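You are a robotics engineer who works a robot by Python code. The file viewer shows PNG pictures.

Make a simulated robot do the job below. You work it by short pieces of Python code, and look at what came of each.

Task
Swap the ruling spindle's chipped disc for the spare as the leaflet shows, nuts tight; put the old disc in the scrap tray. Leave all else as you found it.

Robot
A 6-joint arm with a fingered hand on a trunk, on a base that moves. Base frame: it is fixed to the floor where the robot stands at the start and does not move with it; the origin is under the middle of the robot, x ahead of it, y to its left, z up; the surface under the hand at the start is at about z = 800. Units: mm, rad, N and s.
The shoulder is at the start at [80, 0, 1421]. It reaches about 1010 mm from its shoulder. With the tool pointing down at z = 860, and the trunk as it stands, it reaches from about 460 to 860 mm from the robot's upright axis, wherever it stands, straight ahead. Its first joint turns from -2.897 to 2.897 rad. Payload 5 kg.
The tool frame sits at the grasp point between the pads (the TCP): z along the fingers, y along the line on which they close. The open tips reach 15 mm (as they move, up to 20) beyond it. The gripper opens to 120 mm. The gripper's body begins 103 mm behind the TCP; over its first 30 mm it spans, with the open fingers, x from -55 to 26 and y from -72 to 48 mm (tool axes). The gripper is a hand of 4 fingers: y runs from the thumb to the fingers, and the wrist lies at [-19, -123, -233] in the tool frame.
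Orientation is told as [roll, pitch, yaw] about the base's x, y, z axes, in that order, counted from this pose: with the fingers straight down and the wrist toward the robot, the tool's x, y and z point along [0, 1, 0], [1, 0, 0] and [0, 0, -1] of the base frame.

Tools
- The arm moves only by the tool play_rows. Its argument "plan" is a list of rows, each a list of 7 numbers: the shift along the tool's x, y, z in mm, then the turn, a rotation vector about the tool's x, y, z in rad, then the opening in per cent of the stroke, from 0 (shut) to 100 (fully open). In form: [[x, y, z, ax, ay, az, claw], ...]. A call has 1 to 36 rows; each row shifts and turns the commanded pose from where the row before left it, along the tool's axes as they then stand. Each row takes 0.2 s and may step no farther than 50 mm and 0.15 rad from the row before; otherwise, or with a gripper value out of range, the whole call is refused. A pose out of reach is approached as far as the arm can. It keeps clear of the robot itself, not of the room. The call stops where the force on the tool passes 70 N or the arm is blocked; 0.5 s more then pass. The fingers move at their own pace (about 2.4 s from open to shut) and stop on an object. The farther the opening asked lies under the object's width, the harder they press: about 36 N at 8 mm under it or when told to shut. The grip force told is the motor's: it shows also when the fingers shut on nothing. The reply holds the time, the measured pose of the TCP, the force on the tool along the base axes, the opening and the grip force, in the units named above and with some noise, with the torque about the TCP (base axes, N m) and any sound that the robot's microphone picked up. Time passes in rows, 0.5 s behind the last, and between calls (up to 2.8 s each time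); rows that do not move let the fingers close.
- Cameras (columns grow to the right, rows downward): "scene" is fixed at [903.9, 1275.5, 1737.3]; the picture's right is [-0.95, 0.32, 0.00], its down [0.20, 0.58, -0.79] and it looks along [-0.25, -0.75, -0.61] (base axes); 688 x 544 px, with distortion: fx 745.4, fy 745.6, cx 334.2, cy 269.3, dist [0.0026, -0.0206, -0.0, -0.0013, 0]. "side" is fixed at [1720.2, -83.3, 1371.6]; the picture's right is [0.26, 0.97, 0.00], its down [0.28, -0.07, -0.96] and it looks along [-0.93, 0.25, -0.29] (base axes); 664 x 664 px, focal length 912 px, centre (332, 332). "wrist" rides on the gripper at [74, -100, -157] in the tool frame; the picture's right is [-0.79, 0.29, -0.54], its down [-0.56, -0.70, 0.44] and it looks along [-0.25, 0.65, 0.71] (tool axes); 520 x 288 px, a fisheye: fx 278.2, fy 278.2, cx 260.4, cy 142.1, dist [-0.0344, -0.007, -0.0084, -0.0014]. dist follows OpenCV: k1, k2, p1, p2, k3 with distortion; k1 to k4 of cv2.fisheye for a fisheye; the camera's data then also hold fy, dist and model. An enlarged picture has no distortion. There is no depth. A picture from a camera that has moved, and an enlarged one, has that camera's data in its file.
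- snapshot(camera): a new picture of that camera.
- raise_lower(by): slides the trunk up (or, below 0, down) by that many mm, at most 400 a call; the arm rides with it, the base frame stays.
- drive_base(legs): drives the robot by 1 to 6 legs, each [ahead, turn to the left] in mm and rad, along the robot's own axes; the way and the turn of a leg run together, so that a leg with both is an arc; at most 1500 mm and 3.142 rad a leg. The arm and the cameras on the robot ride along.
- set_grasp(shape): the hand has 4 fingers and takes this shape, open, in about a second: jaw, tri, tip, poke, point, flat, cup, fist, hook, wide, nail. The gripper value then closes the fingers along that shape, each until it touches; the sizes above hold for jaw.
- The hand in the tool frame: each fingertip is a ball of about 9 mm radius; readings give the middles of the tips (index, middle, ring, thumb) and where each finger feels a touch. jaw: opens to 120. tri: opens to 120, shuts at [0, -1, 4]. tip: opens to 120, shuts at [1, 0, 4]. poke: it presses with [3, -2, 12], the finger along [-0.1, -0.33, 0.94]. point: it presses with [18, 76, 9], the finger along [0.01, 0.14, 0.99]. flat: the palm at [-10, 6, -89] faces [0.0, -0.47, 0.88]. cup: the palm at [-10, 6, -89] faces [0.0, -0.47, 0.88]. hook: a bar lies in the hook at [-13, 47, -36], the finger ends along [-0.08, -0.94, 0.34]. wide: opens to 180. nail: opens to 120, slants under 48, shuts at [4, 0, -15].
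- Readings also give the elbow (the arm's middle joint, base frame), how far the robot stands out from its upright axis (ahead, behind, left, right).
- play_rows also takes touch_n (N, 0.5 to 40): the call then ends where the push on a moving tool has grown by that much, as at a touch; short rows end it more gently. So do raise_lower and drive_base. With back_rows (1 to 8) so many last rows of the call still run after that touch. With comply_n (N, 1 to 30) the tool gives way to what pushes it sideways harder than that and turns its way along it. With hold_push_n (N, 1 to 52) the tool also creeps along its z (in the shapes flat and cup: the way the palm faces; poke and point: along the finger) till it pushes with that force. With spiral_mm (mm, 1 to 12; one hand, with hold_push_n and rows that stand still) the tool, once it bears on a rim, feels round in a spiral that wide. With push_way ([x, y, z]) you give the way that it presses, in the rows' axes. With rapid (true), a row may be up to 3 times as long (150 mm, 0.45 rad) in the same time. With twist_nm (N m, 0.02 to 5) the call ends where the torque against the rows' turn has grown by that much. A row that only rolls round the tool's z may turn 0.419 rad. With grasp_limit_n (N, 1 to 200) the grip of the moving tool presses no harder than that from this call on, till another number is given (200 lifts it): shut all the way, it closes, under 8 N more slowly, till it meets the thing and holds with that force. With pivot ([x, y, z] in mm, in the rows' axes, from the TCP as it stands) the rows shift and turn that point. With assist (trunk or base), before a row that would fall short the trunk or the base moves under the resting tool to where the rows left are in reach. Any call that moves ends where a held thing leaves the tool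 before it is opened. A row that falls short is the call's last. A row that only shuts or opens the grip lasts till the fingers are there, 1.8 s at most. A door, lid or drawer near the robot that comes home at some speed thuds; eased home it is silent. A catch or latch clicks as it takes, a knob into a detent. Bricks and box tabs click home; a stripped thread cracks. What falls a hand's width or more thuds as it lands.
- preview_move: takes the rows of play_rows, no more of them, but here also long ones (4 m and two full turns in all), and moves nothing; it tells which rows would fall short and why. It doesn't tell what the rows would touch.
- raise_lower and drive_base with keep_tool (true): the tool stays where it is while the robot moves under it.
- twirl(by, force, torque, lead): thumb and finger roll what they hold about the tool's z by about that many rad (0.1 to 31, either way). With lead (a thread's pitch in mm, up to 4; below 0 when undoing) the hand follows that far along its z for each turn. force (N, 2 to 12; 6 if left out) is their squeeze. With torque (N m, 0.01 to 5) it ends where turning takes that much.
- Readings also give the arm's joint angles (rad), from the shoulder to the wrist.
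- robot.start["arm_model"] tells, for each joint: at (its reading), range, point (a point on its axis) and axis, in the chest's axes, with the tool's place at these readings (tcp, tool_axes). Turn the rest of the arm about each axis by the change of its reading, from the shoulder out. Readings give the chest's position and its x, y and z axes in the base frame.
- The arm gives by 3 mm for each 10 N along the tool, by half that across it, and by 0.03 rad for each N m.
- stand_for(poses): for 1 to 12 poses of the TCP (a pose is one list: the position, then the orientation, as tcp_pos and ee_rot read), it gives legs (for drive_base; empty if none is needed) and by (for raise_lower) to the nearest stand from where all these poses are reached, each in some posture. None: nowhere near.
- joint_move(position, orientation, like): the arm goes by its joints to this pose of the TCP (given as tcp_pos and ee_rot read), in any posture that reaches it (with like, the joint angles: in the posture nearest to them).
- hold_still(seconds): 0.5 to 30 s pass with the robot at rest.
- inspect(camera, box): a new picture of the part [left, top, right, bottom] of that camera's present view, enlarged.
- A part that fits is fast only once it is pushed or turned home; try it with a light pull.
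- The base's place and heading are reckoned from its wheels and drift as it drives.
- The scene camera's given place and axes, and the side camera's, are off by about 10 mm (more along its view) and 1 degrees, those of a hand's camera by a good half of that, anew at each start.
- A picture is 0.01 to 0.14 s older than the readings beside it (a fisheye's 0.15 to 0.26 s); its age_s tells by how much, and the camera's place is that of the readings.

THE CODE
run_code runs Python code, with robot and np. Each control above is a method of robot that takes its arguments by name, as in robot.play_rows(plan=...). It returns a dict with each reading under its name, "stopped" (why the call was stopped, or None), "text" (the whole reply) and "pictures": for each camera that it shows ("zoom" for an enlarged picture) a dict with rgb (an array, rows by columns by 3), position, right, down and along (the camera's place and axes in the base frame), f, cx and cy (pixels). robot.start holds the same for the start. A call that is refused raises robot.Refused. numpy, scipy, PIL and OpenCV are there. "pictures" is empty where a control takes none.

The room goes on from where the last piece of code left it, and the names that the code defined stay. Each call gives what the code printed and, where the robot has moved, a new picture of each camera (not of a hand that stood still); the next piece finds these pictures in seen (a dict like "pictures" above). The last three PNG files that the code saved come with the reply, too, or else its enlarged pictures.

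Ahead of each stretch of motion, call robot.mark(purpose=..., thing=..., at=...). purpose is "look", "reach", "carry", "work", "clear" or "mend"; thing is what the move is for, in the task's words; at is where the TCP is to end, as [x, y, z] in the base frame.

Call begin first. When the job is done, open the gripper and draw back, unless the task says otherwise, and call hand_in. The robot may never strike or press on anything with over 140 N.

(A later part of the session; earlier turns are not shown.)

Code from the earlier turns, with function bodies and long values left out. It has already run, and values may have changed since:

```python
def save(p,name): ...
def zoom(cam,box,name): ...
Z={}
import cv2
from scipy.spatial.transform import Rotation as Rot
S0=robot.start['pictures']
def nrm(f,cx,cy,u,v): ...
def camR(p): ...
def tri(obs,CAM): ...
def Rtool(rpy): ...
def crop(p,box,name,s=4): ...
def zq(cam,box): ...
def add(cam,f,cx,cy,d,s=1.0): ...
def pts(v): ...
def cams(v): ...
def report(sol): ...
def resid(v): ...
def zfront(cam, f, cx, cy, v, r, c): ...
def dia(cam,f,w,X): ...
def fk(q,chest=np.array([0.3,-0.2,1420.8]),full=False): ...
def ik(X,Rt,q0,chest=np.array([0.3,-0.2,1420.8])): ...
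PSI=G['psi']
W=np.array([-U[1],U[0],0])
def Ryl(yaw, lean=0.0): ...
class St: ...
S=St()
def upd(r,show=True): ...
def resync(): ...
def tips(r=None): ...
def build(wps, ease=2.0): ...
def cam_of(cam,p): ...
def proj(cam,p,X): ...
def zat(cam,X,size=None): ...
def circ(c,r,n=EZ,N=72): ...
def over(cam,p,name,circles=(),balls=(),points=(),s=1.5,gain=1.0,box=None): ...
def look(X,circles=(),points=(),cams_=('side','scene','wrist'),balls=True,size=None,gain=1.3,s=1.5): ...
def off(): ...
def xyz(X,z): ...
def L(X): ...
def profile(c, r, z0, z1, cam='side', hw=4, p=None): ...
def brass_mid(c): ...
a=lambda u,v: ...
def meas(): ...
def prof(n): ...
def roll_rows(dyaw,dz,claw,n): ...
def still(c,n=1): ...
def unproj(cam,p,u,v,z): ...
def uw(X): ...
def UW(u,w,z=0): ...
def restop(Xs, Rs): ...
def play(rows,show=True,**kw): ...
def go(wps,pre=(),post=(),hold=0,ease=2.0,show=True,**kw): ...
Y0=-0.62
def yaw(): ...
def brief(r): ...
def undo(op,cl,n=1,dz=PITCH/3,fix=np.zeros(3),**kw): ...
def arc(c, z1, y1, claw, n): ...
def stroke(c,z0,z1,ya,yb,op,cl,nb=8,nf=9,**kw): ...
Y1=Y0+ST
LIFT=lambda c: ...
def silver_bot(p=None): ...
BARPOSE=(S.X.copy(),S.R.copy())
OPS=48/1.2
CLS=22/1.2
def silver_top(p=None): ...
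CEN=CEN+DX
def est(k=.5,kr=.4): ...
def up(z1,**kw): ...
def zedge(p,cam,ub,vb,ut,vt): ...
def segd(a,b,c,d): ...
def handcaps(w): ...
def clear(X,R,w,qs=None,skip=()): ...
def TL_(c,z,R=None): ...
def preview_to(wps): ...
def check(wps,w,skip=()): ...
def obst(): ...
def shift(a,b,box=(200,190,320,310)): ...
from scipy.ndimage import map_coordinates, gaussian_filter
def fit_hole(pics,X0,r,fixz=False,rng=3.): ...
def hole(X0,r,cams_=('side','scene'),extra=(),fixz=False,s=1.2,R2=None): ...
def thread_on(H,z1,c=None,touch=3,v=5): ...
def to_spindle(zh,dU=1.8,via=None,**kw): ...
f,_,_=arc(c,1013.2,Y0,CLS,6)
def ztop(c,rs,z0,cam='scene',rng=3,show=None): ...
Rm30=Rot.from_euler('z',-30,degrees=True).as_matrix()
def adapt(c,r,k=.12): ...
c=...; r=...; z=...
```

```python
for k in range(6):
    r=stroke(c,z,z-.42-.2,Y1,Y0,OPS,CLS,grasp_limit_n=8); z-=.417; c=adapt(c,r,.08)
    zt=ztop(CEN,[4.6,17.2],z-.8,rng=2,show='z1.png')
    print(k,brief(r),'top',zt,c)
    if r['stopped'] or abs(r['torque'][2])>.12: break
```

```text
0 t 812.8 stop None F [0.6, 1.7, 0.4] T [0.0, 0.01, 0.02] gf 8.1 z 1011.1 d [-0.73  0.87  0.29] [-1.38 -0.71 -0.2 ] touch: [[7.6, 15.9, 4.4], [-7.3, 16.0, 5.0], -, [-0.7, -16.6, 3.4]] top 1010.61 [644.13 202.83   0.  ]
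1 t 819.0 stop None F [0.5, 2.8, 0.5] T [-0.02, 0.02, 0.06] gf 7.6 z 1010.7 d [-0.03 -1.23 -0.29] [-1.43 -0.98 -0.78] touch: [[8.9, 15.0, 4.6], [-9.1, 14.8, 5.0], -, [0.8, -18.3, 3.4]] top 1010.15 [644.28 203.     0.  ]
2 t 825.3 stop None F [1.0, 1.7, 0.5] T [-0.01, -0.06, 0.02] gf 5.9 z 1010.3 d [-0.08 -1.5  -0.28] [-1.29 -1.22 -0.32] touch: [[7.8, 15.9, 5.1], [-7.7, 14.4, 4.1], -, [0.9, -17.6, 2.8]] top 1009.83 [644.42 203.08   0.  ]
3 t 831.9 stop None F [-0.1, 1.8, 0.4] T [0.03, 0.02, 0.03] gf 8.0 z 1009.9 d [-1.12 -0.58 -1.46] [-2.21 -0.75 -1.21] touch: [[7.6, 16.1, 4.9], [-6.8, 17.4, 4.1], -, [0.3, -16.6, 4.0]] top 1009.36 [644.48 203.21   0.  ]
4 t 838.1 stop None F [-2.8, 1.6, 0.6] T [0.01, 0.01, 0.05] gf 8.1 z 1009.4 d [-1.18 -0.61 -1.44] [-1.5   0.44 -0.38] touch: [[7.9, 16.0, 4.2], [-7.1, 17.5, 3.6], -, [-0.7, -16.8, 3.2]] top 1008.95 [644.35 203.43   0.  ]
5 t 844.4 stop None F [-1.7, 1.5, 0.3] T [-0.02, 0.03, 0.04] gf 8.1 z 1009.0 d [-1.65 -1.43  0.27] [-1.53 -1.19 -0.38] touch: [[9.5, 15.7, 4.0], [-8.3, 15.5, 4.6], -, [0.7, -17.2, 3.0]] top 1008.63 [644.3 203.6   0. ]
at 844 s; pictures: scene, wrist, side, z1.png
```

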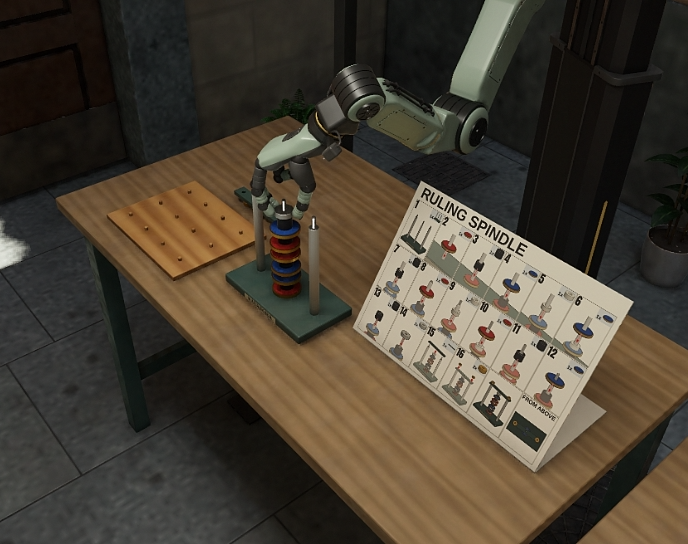

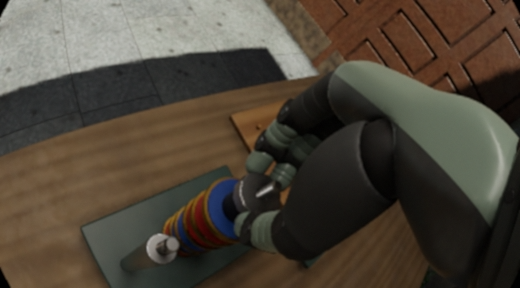

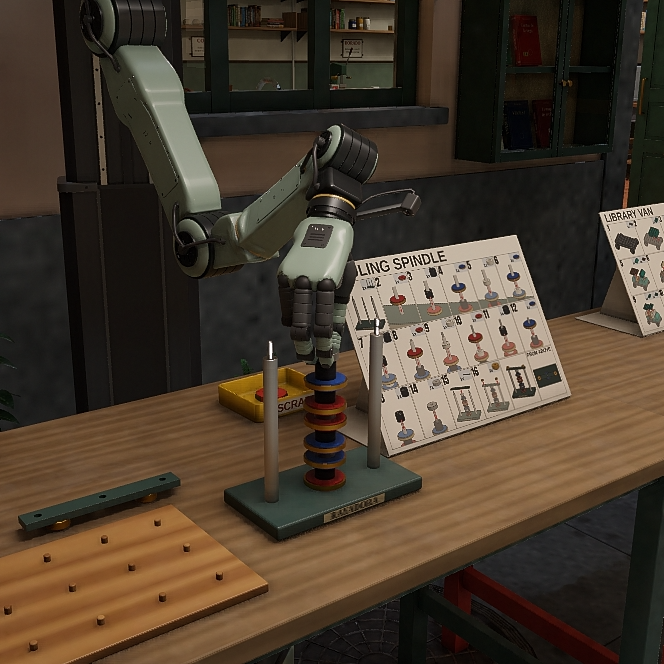

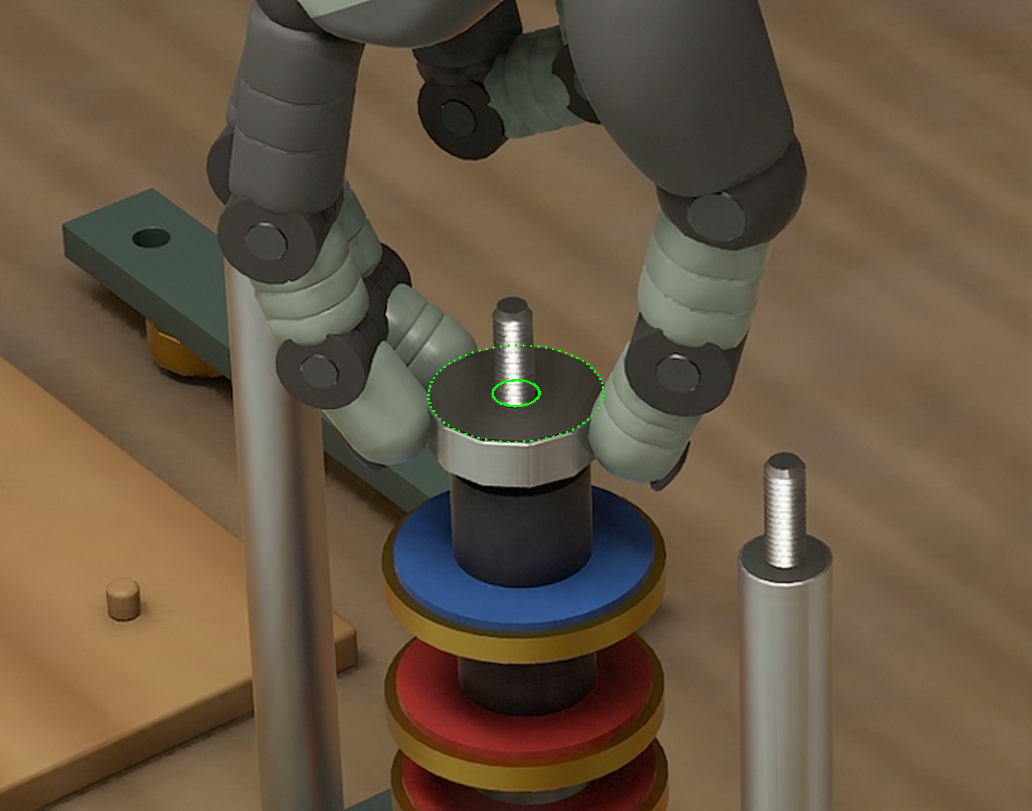

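```python
p=zat('side',xyz(CEN,965)); over('side',p,'z1.png',[(xyz(CEN,971.3),26),(xyz(CEN,992.5),14),(xyz(CEN,939.5),26)],gain=1.6,s=1.5)
p=zat('side',xyz(CEN,870)); over('side',p,'z2.png',[],gain=1.6,s=1.5)
p=zat('scene',xyz(CEN,900),size=150); over('scene',p,'z3.png',[],gain=1.6,s=1.3)
```

```text
at 844 s; pictures: z1.png, z2.png, z3.png
```

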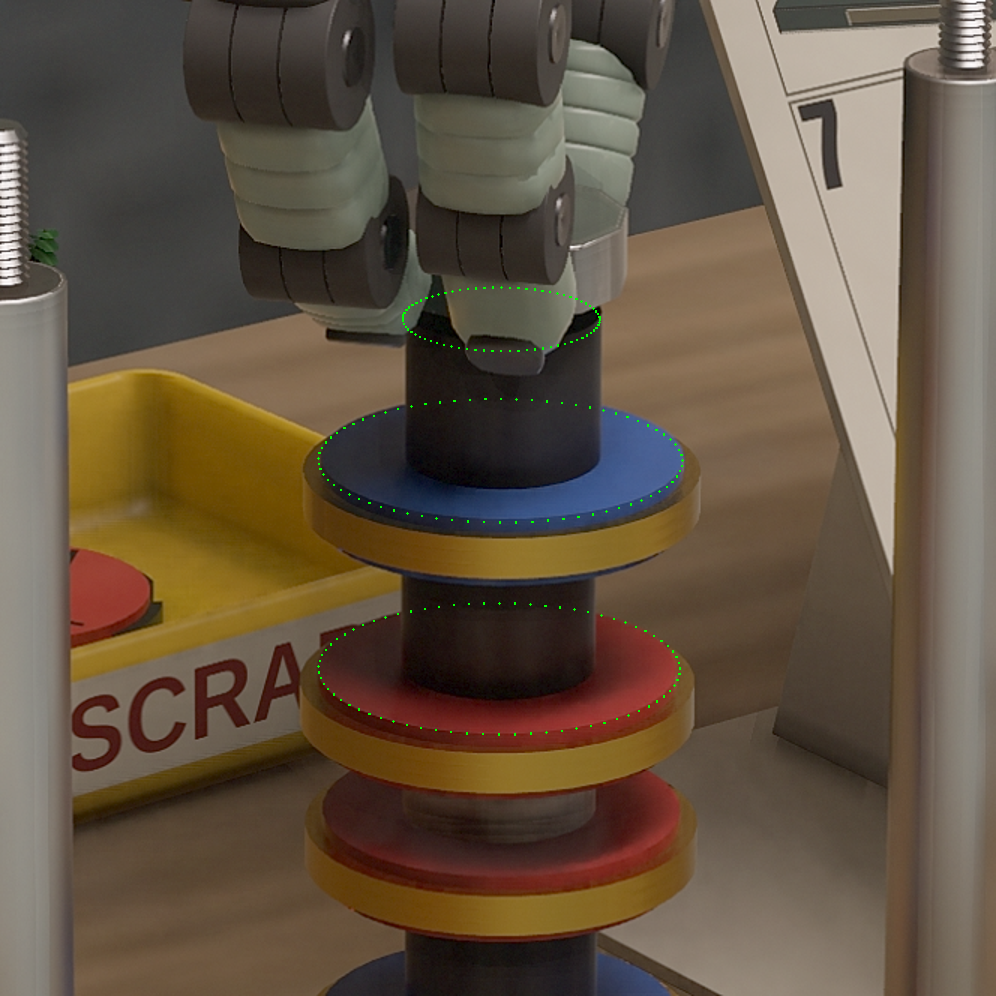

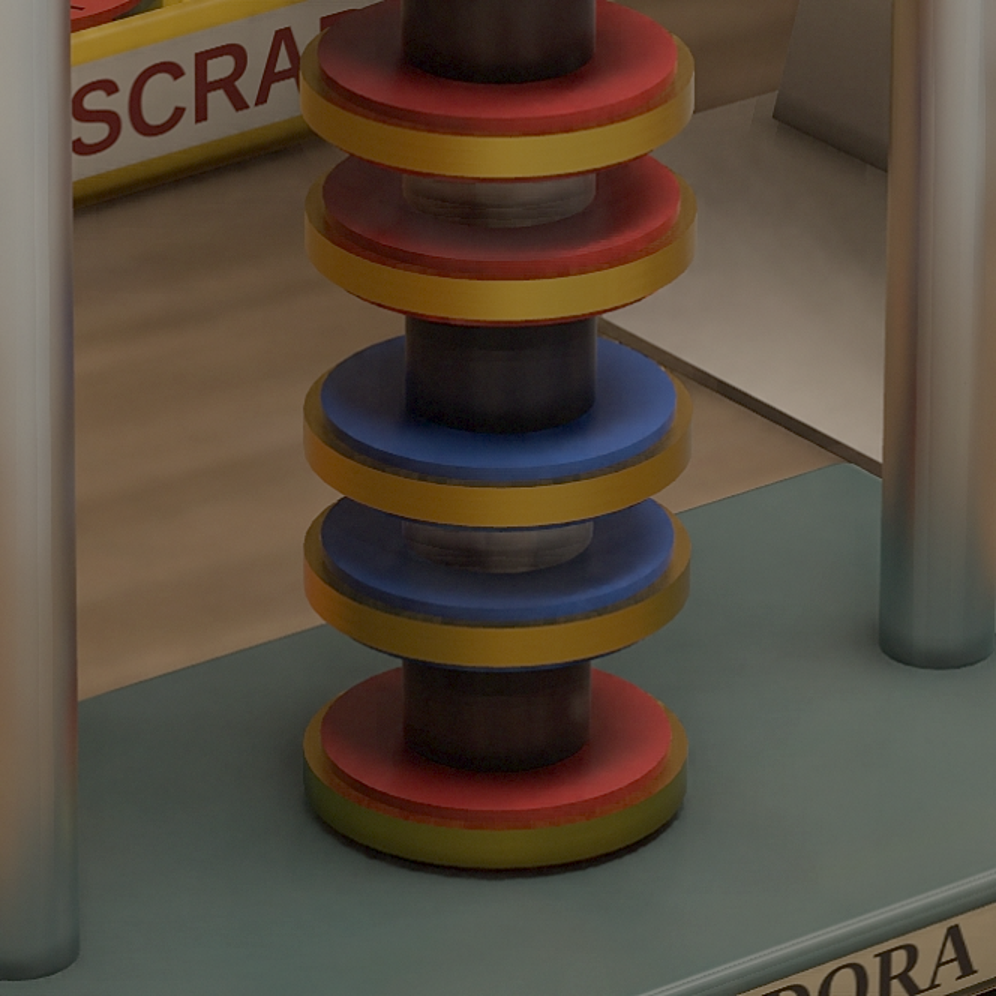

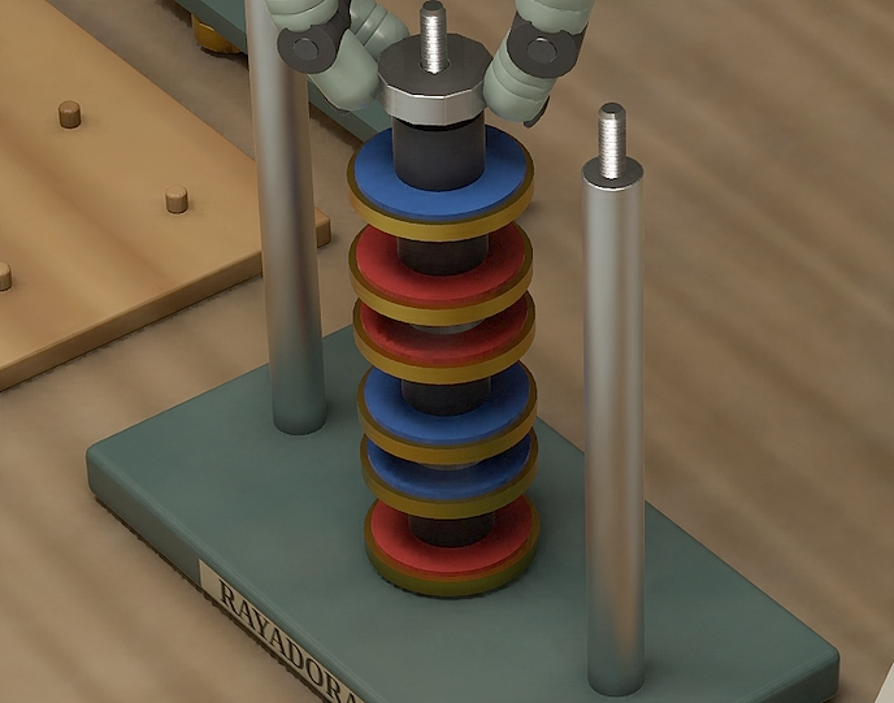

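```python
def gstroke(c,z0,z1,op,cl,lim,tw,ya=None,yb=None,nf=14,nb=8):
    ya=Y1 if ya is None else ya; yb=Y0 if yb is None else yb
    b,_,_=arc(c,z0,ya,op,nb)
    r0=play(still(op)+b+still(cl),show=False,grasp_limit_n=lim)
    f,_,_=arc(c,z1,yb,cl,nf)
    r=play(f,show=False,twist_nm=tw)
    return r0,r
print(z,yaw())
c=np.array([644.2,203.2,0])
r0,r=gstroke(c,z-.3,z-.75,OPS,CLS,16,.3); z-=.417
print(brief(r0)); print(brief(r),'yaw',r['ee_rot'][2],'top',ztop(CEN,[4.6,17.2],1008,rng=2,show='z1.png'))
```

```text
1009.2299999999997 -0.6199999999999994
t 848.9 stop None F [0.4, -1.7, 0.1] T [0.02, -0.02, 0.06] gf 16.1 z 1008.5 d [ 0.3   0.1  -0.38] [-0.83  0.59 -1.24] touch: [[6.8, 18.0, 4.1], [-7.9, 16.8, 4.0], -, [0.8, -15.6, 3.8]]
t 852.1 stop None F [-1.9, 4.6, -0.8] T [-0.06, 0.04, 0.04] gf 16.2 z 1008.5 d [ 0.3   0.1  -0.38] [-0.83  0.59 -1.24] touch: [[7.1, 16.9, 3.7], [-7.8, 16.1, 3.8], -, [0.0, -15.7, 2.9]] yaw -0.627 top 1008.2
at 852 s; pictures: scene, wrist, side, z1.png
```

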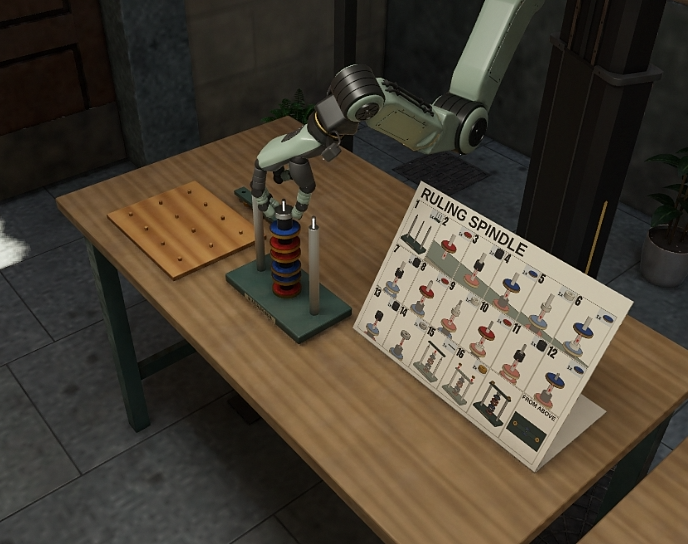

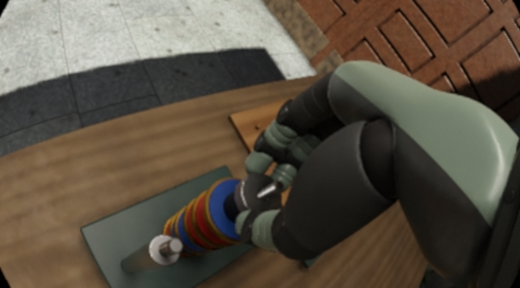

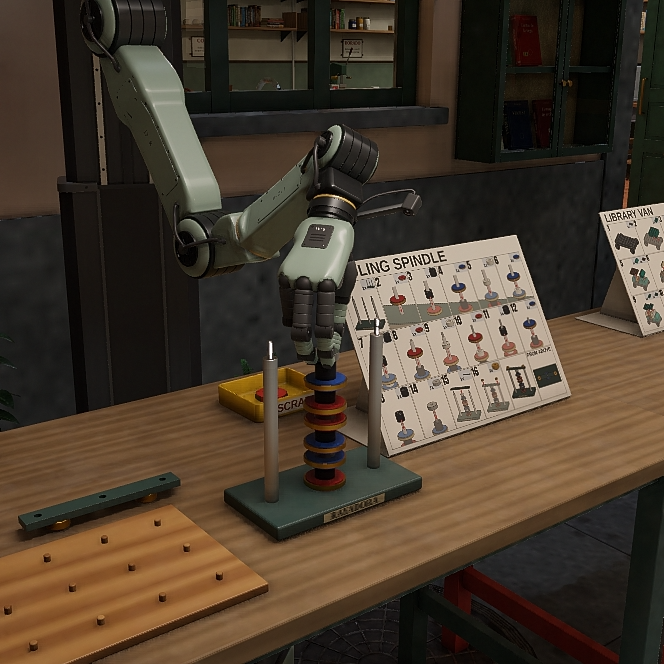

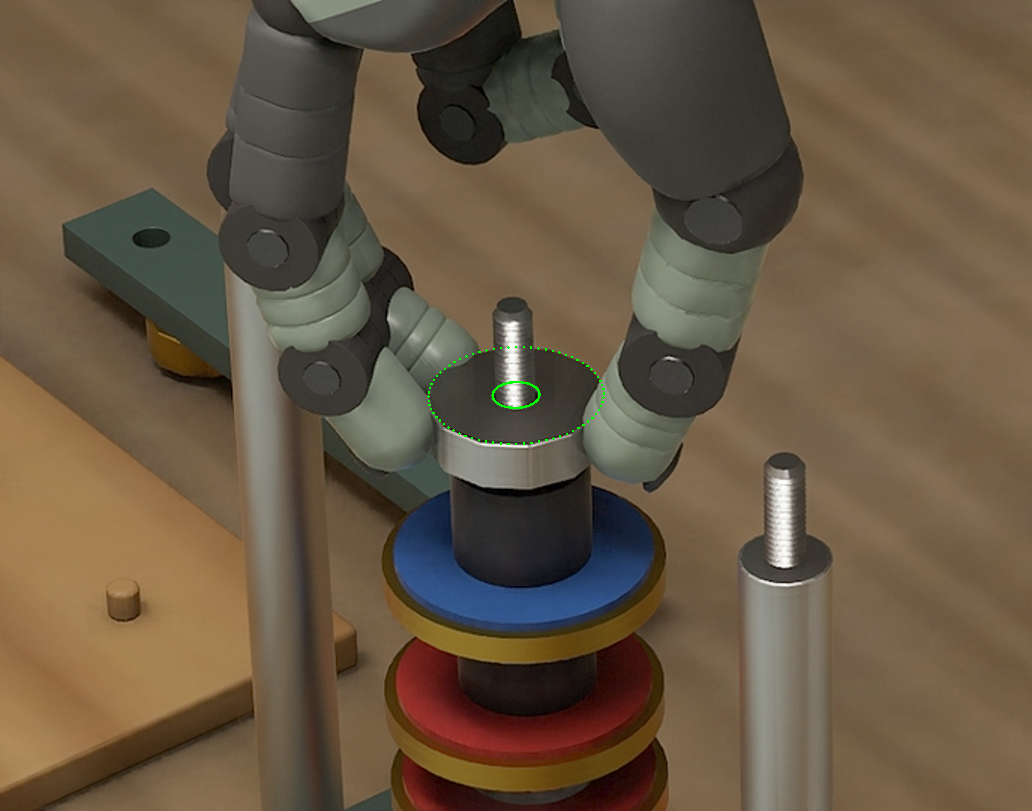

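```python
c=np.array([644.3,203.5,0])
for k in range(3):
    r0,r=gstroke(c,z-.2,z-.6,OPS,CLS,16,.3); z=max(z-.417,1008.2)
    zt=ztop(CEN,[4.6,17.2],1007.7,rng=2,show='z1.png')
    print(brief(r),'yaw',r['ee_rot'][2],'top',zt)
    if r['stopped'] or abs(r['torque'][2])>.11: break
print(r['text'])
```

```text
t 860.9 stop None F [-0.9, 0.2, 0.6] T [0.01, 0.0, 0.08] gf 15.9 z 1008.2 d [-1.8  -0.8  -0.71] [-1.27  1.01 -0.73] touch: [[7.4, 16.0, 3.9], [-6.3, 17.0, 3.9], -, [-1.2, -17.3, 2.3]] yaw -0.627 top 1007.75
t 868.0 stop stopped in row 9: the torque grew by the amount asked; the commanded pose is now the measured one F [-1.0, 0.2, 0.7] T [0.03, -0.01, 0.33] gf 16.1 z 1008.0 d [-1.5  -0.1  -0.85] [-2.06  1.13 -0.22] touch: [[8.0, 16.3, 3.8], [-8.8, 17.1, 3.7], -, [-1.0, -16.3, 2.6]] yaw 0.201 top 1007.55
t: 868.0
tcp_pos: [642.8, 203.4, 1007.1]
ee_rot: [0.002, -0.001, 0.201]
contact_force: [-1.0, 0.2, 0.7]
torque: [0.03, -0.01, 0.33]
gripper_width: 28.8
gripper_force: 16.1
shape: tri
fingertips: [[12.1, 22.0, 5.0], [-11.6, 22.3, 4.3], [-33.1, -3.9, -77.6], [-2.0, -22.9, 3.2]]
touch: [[8.0, 16.3, 3.8], [-8.8, 17.1, 3.7], -, [-1.0, -16.3, 2.6]]
joint angles: [-0.342, 0.375, 0.0, 1.878, -0.082, -1.609, 0.11]
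elbow: [251.1, 57.8, 1055.6]
joints allow a turn about the tool's z of: [1.222, -1.745]
trunk travel left (down, up): [-700.0, 140.0]
robot x, y, heading: [-1.2, -1.6, 0.001]
stands out: [715.0, 296.0, 338.0, 338.0]
chest position: [-0.6, 1.3, 1420.6]
chest axes: [[1.0, -0.0002, 0.0001], [0.0002, 1.0, -0.0001], [-0.0001, 0.0001, 1.0]]
stopped in row 9: the torque grew by the amount asked; the commanded pose is now the measured one
at 868 s; pictures: scene, wrist, side, z1.png
```

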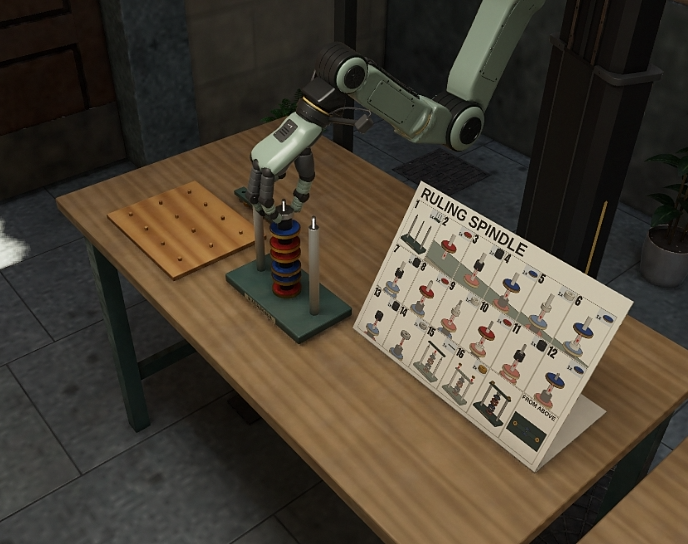

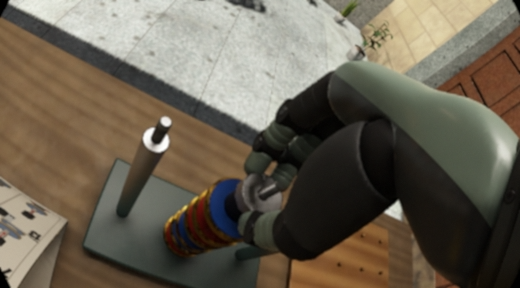

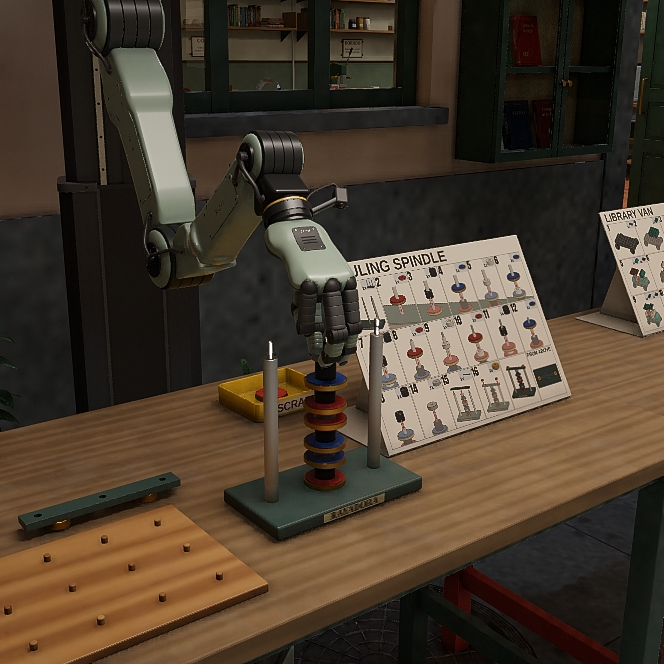

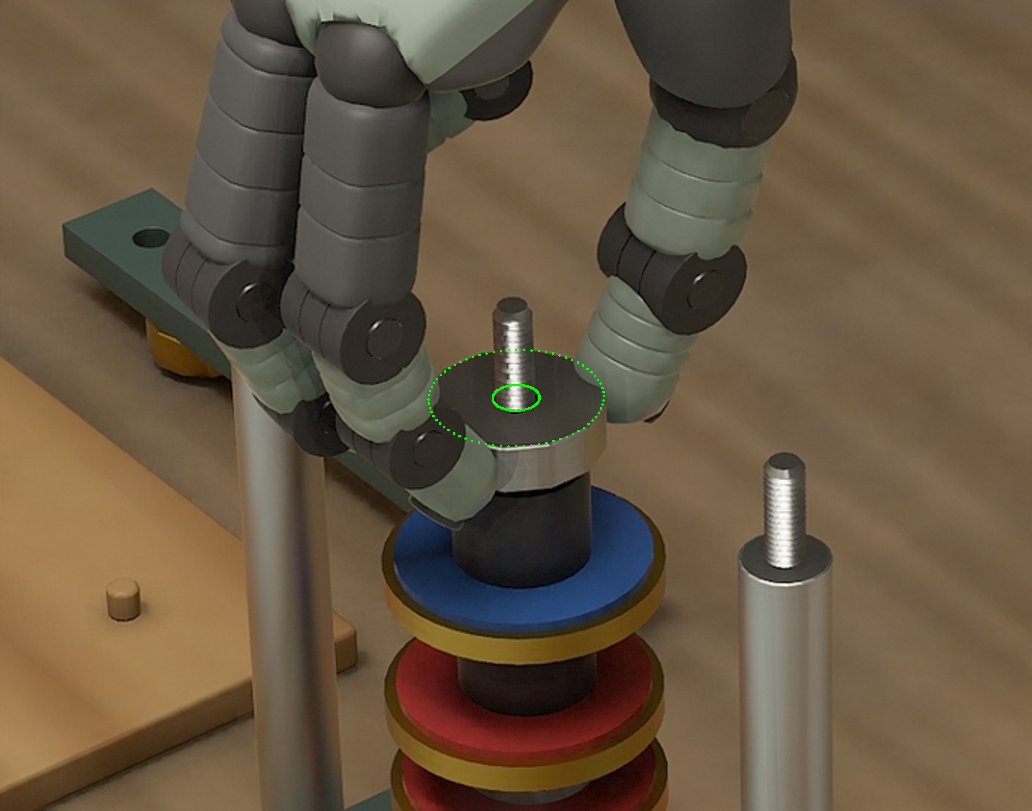

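```python
pa=zat('scene',xyz(CEN,1005),size=60)
f,_,_=arc(c,S.X[2],yaw()-.14,CLS,6)
r=play(f,show=False,twist_nm=.17,grasp_limit_n=24); print(brief(r),r['ee_rot'])
pb=zat('scene',xyz(CEN,1005),size=60)
from PIL import Image
im=np.concatenate([pa['rgb'],pb['rgb']],1); Image.fromarray(np.clip(im*1.5,0,255).astype('uint8')).save('z1.png')
```

```text
t 870.4 stop None F [-3.0, 0.8, 1.3] T [-0.01, 0.02, 0.45] gf 17.8 z 1008.0 d [-1.2   0.2  -0.65] [-1.22  0.67 -1.13] touch: [[8.0, 16.5, 3.7], [-7.7, 16.9, 4.7], -, [1.4, -16.3, 2.8]] [0.001, -0.004, 0.069]
at 870 s; pictures: scene, wrist, side, z1.png
```

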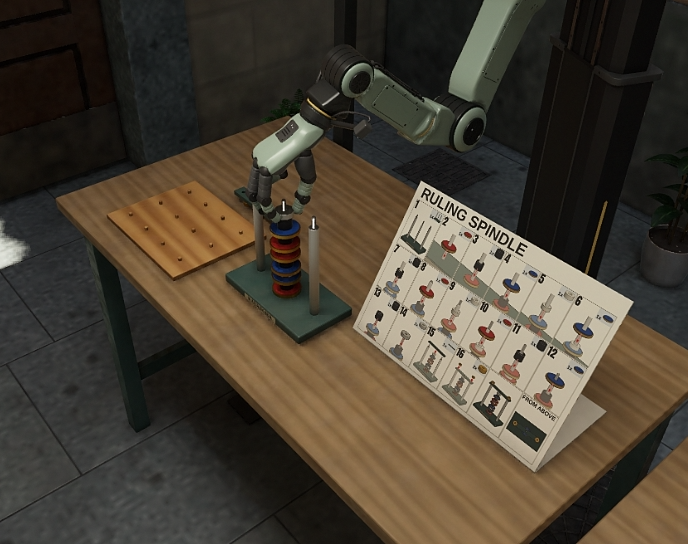

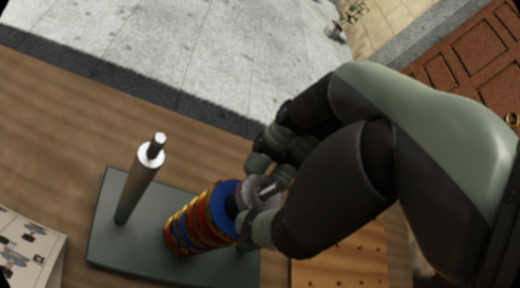

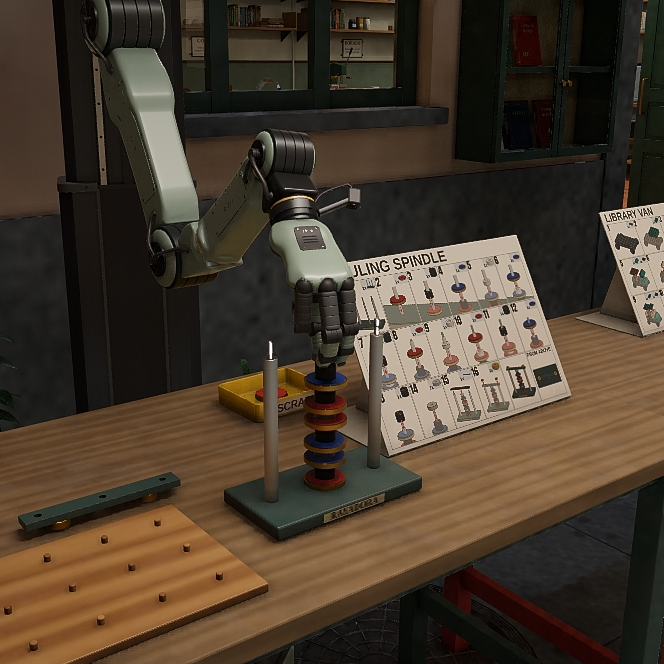

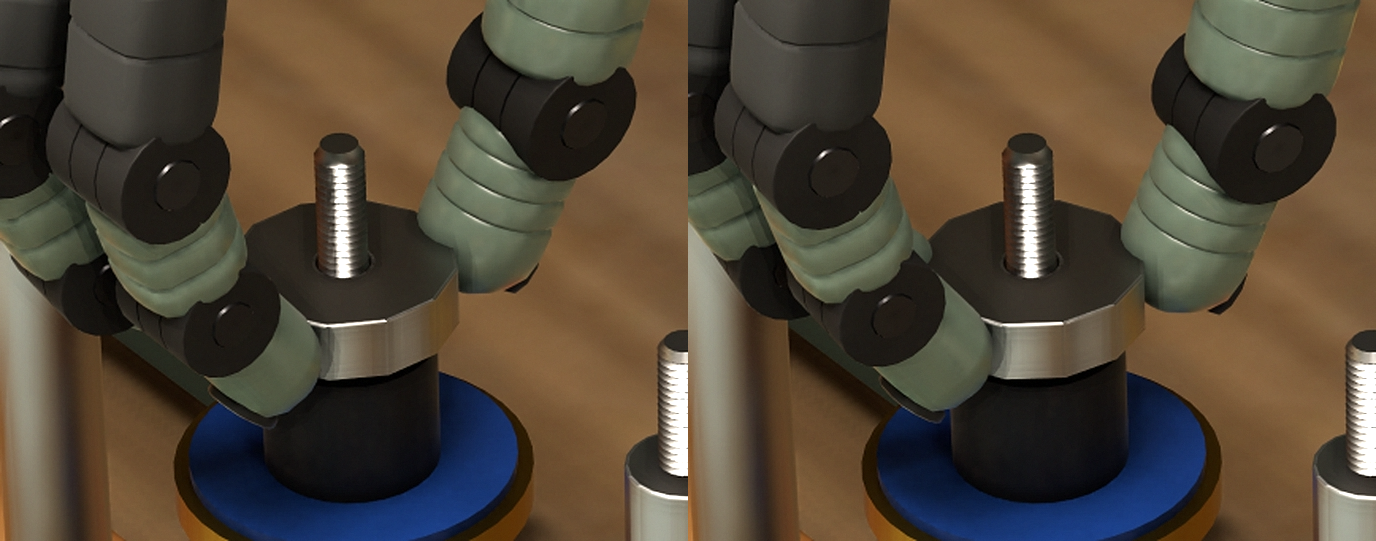

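```python
robot.mark(purpose='clear',thing='steel nut',at=[*CEN[:2],1050])
r=go([dict(X=xyz(CEN,1050),v=18,R=Ryl(PSI*.6))],pre=still(OPS,1),ease=1.5)
pc=zat('scene',xyz(CEN,1005),size=60)
im=np.concatenate([pb['rgb'],pc['rgb']],1); Image.fromarray(np.clip(im*1.5,0,255).astype('uint8')).save('z3.png')
print('top',silver_top(),ztop(CEN,[4.6,17.2],1007.7,rng=2))
BC=xyz(BARPOSE[0],824.3)
HB=[hole(BC+s*85*W,5,fixz=False) for s in (-1,1,0)]
print(HB)
```

```text
t 872.8 stop None tcp [643.6, 200.0, 1048.4] rot [0.0, 0.002, 0.223] F [0.0, 1.3, -0.4] T [0.02, 0.0, 0.0] w 48.5 gf 0.1
    fingertips: [[10.4, 33.6, 5.3], [-11.8, 32.5, 4.6], [-33.1, -8.1, -66.6], [0.1, -34.9, 3.4]] | joints allow a turn about the tool's z of: [1.047, -1.396]
    rows 5 cmd [ 644.21  202.47 1050.  ] meas-cmd [-0.61 -2.47 -1.6 ] fk-cmd [-1.29 -0.53 -0.49] drot [-0.45  1.95 -6.8 ]
top 1007.6000000000035 1007.65
hole [ 647.54 -164.94  824.19] from guess [-1.05 -0.38 -0.11]
hole [588.1   -7.51 826.05] from guess [ 3.04 -0.63  1.75]
hole [615.99 -86.13 824.24] from guess [-0.84 -0.41 -0.06]
[array([ 647.54, -164.94,  824.19]), array([588.1 ,  -7.51, 826.05]), array([615.99, -86.13, 824.24])]
at 873 s; pictures: scene, wrist, side, z3.png, z1.png, z2.png
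```

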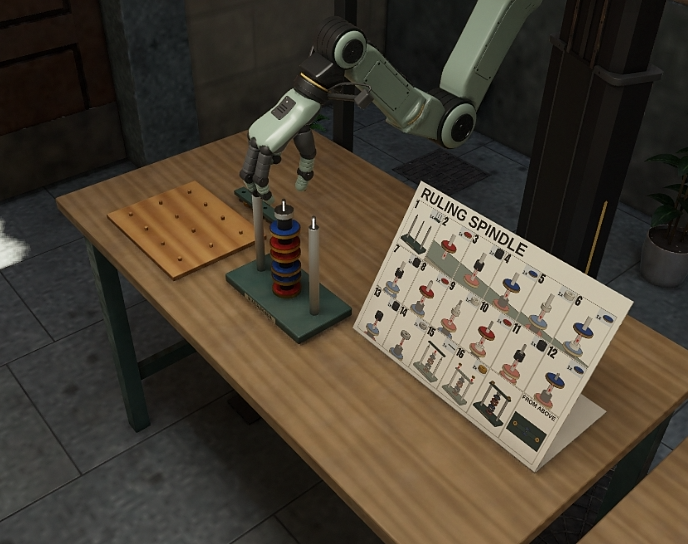

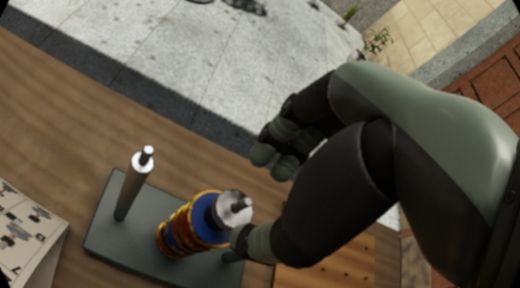

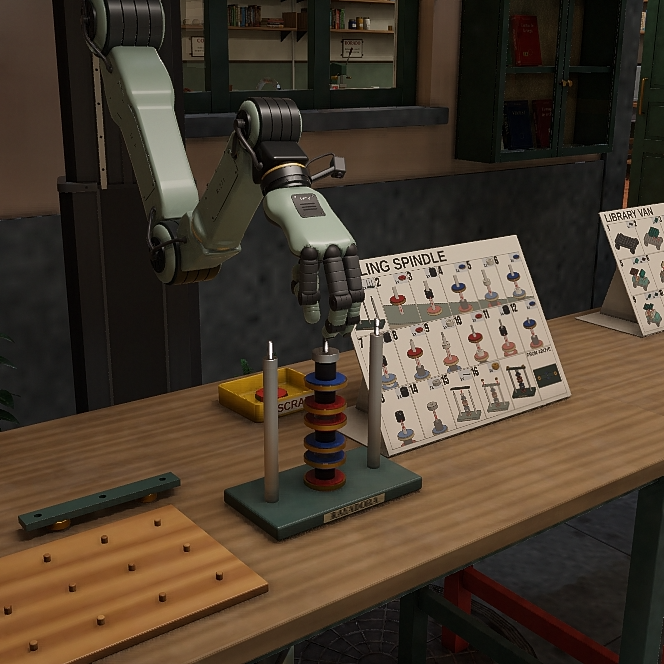

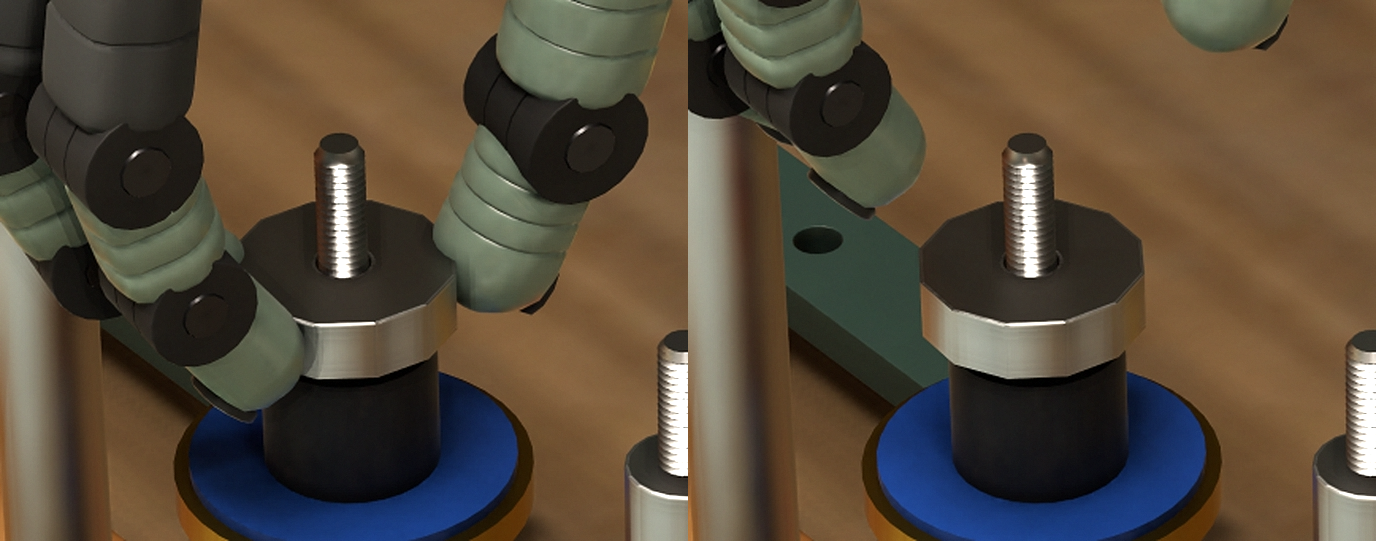

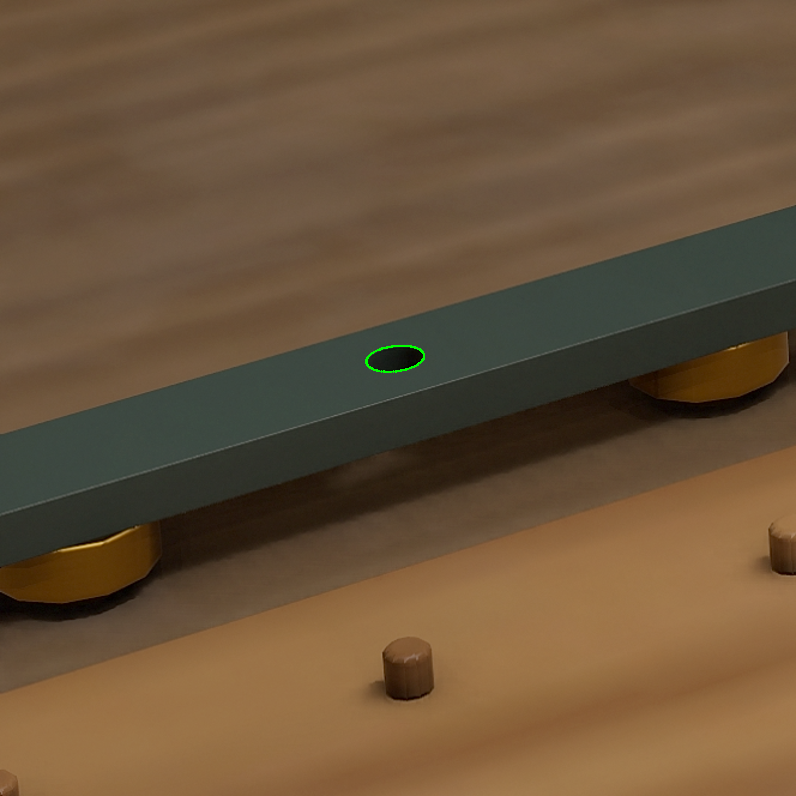

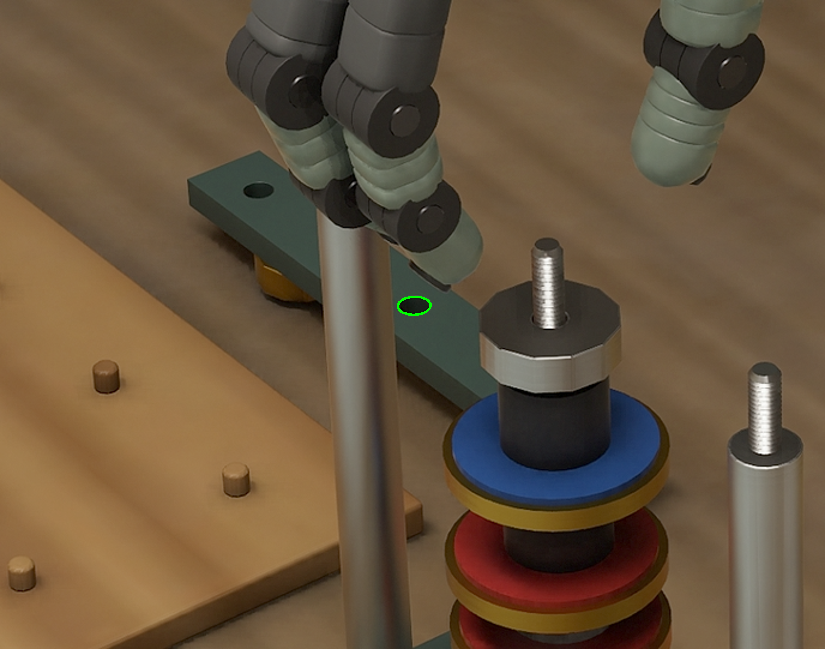

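```python
def ispic(v): return isinstance(v,dict) and 'rgb' in v
for k,v in list(globals().items()):
    if ispic(v): print(k,v['rgb'].shape,round(v['f']),round(v['cx']),round(v['cy']),np.round(v['position']))
    elif isinstance(v,dict) and any(ispic(x) for x in v.values()): print(k,'dict',[(kk,x['rgb'].shape,round(x['f']),round(x['cx']),round(x['cy'])) for kk,x in v.items() if ispic(x)])
    elif isinstance(v,(list,tuple)) and len(v) and any(ispic(x) for x in v): print(k,'list',len(v))
import os; print(os.getcwd(),sorted(os.listdir('.'))[:80])
```

```text
seen dict [('scene', (544, 688, 3), 745, 334, 269), ('wrist', (288, 520, 3), 278, 260, 142), ('side', (664, 664, 3), 912, 332, 332)]
z1 (664, 664, 3) 5047 -17 426 [1720.  -83. 1372.]
z2 (664, 664, 3) 4659 -501 444 [1720.  -83. 1372.]
z3 (664, 664, 3) 4659 -552 -15 [1720.  -83. 1372.]
Z dict [('sc_board', (541, 688, 3), 3022, 948, 430), ('si_board', (664, 664, 3), 2163, 787, -123), ('si_hand', (664, 664, 3), 5047, 1754, 537), ('sc_hand', (541, 688, 3), 3665, 634, 1226), ('sc_base', (541, 688, 3), 3422, 547, 164), ('wr', (520, 520, 3), 192, 412, 412), ('w1', (520, 520, 3), 893, 956, 766), ('w2', (520, 520, 3), 455, 753, 203), ('w3', (520, 520, 3), 768, 406, 258), ('siA', (664, 664, 3), 5506, 525, 133), ('siB', (664, 664, 3), 5506, 163, 254), ('scT', (541, 688, 3), 4483, 628, 657)]
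p (541, 688, 3) 3420 565 325 [ 904. 1276. 1737.]
S0 dict [('scene', (544, 688, 3), 745, 334, 269), ('wrist', (288, 520, 3), 278, 260, 142), ('side', (664, 664, 3), 912, 332, 332)]
o dict [('side', (664, 664, 3), 5506, 374, 217)]
L1 dict [('side', (664, 664, 3), 4038, 363, 142), ('scene', (541, 688, 3), 3420, 570, 476)]
pa (541, 688, 3) 8547 919 944 [ 904. 1276. 1737.]
pt (664, 664, 3) 4326 602 -14 [1720.  -83. 1372.]
w0 (520, 520, 3) 1221 262 10 [410. 141. 992.]
w1 (520, 520, 3) 1221 262 10 [410. 141. 992.]
pb (541, 688, 3) 8547 919 944 [ 904. 1276. 1737.]
pc (541, 688, 3) 8547 919 944 [ 904. 1276. 1737.]
/workdir/runs/start0 ['.link', '.mark', '.new', '.shown', 'now.json', 'pics', 'printed.txt', 'scT.png', 'siA.png', 'siB.png', 'z1.png', 'z2.png', 'z3.png']
at 873 s; pictures: none, as the robot has not moved
```

```python
nA_=zq('side',[245,310,355,420]); nT=zq('scene',[230,160,344,250])
print(nA_['f'],nA_['cx'],nA_['cy'],Z['siA']['cx'],Z['siA']['cy'],nT['f'],nT['cx'],nT['cy'],Z['scT']['f'],Z['scT']['cx'],Z['scT']['cy'])
def crop(p,cam,X,h=130,w=170,k=3):
    uv=proj(cam,p,X)[0]; M=np.array([[k,0,w*k-k*(uv[0]-.5)],[0,k,h*k/1.0-k*(uv[1]-.5)]],np.float32)
    return cv2.warpAffine(p['rgb'],M,(2*w*k,2*h*k),flags=cv2.INTER_CUBIC)
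X=xyz(CEN,1000)
a=crop(Z['siA'],'side',X,90,110); b=crop(nA_,'side',X,90,110)
Image.fromarray(np.clip(np.concatenate([a,b],1)*1.7,0,255).astype('uint8')).save('z1.png')
a=crop(Z['scT'],'scene',X,90,110); b=crop(nT,'scene',X,90,110)
Image.fromarray(np.clip(np.concatenate([a,b],1)*1.7,0,255).astype('uint8')).save('z2.png')
print(silver_top(Z['siA']),silver_top(nA_))
```

```text
5506.1 525.2 132.8 525.2 132.8 4482.7 627.6 657.2 4482.7 627.6 657.2
1007.8000000000036 1007.6000000000035
at 873 s; pictures: z1.png, z2.png
```

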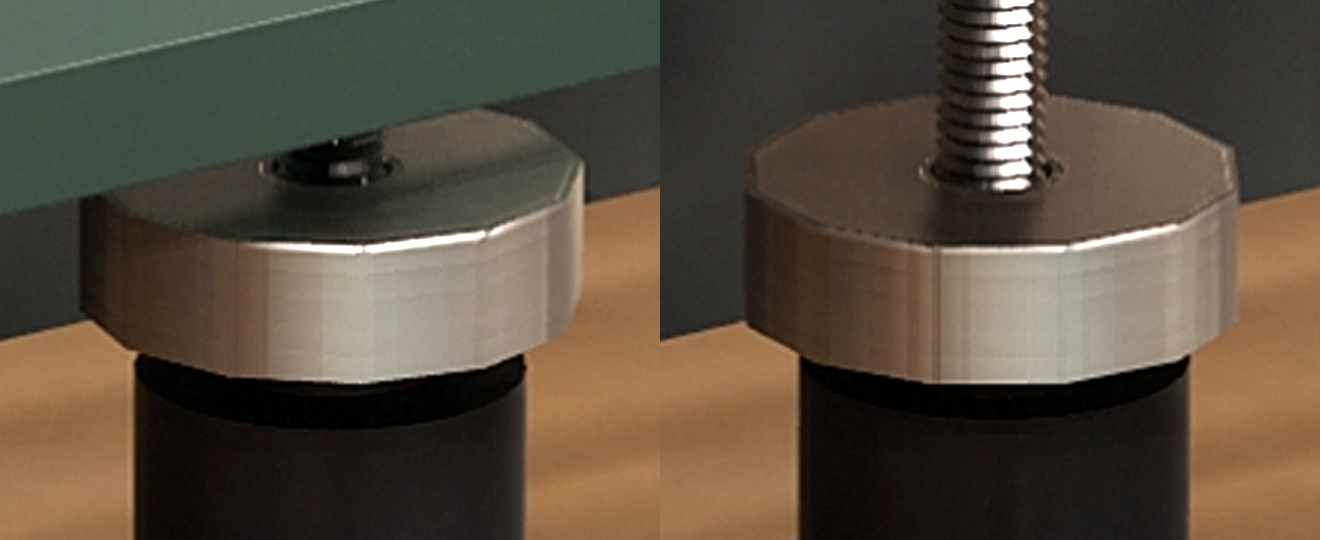

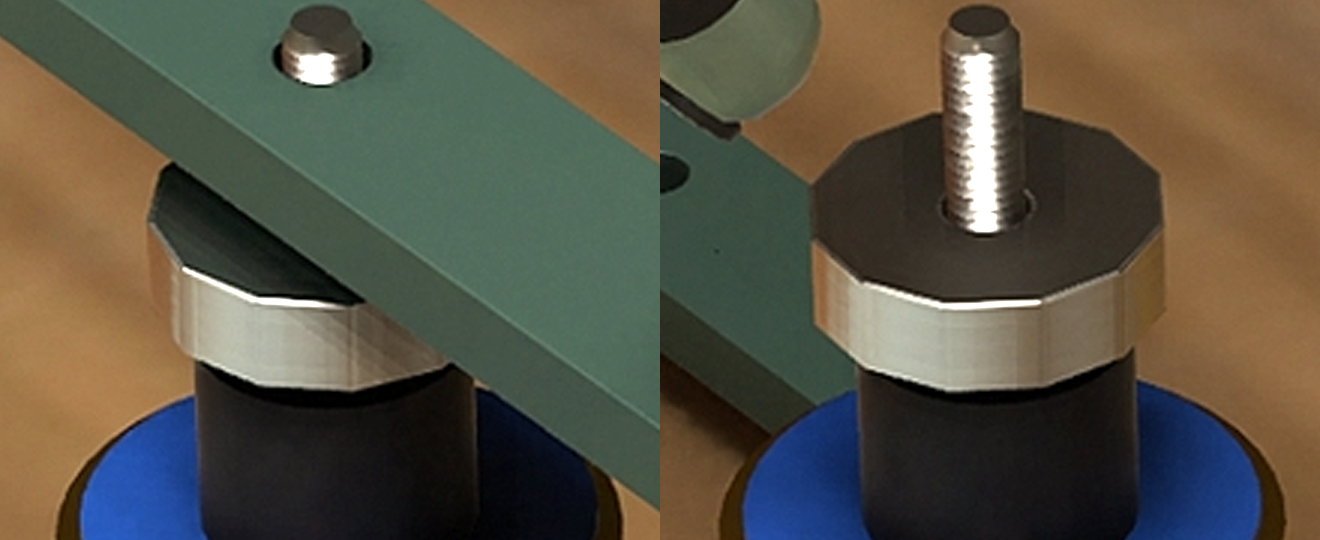

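```python
a=Z['siA']['rgb'][150:664,330:664]; b=nA_['rgb'][150:664,330:664]
im=np.concatenate([a[:,:167],b[:,167:]],1)
im2=np.concatenate([a,b],1)
Image.fromarray(np.clip(im2*1.8,0,255).astype('uint8')).resize((1336,1028),Image.LANCZOS).save('z1.png')
sn=robot.snapshot(camera='side')['pictures']['side']
a=S0['side']['rgb'][335:500,295:355]; b=sn['rgb'][335:500,295:355]
im=np.concatenate([a,np.concatenate([a[:,:30],b[:,30:]],1),b],1)
Image.fromarray(np.clip(im*1.8,0,255).astype('uint8')).resize((180*6,165*6),Image.BICUBIC).save('z2.png')
q=Z['sc_base']; k=q['f']/745.4; print(334.2-q['cx']/k,269.3-q['cy']/k,688/k)
```

```text
215.12944064527443 233.53090770939275 149.8729323747735
at 873 s; pictures: z1.png, z2.png
```

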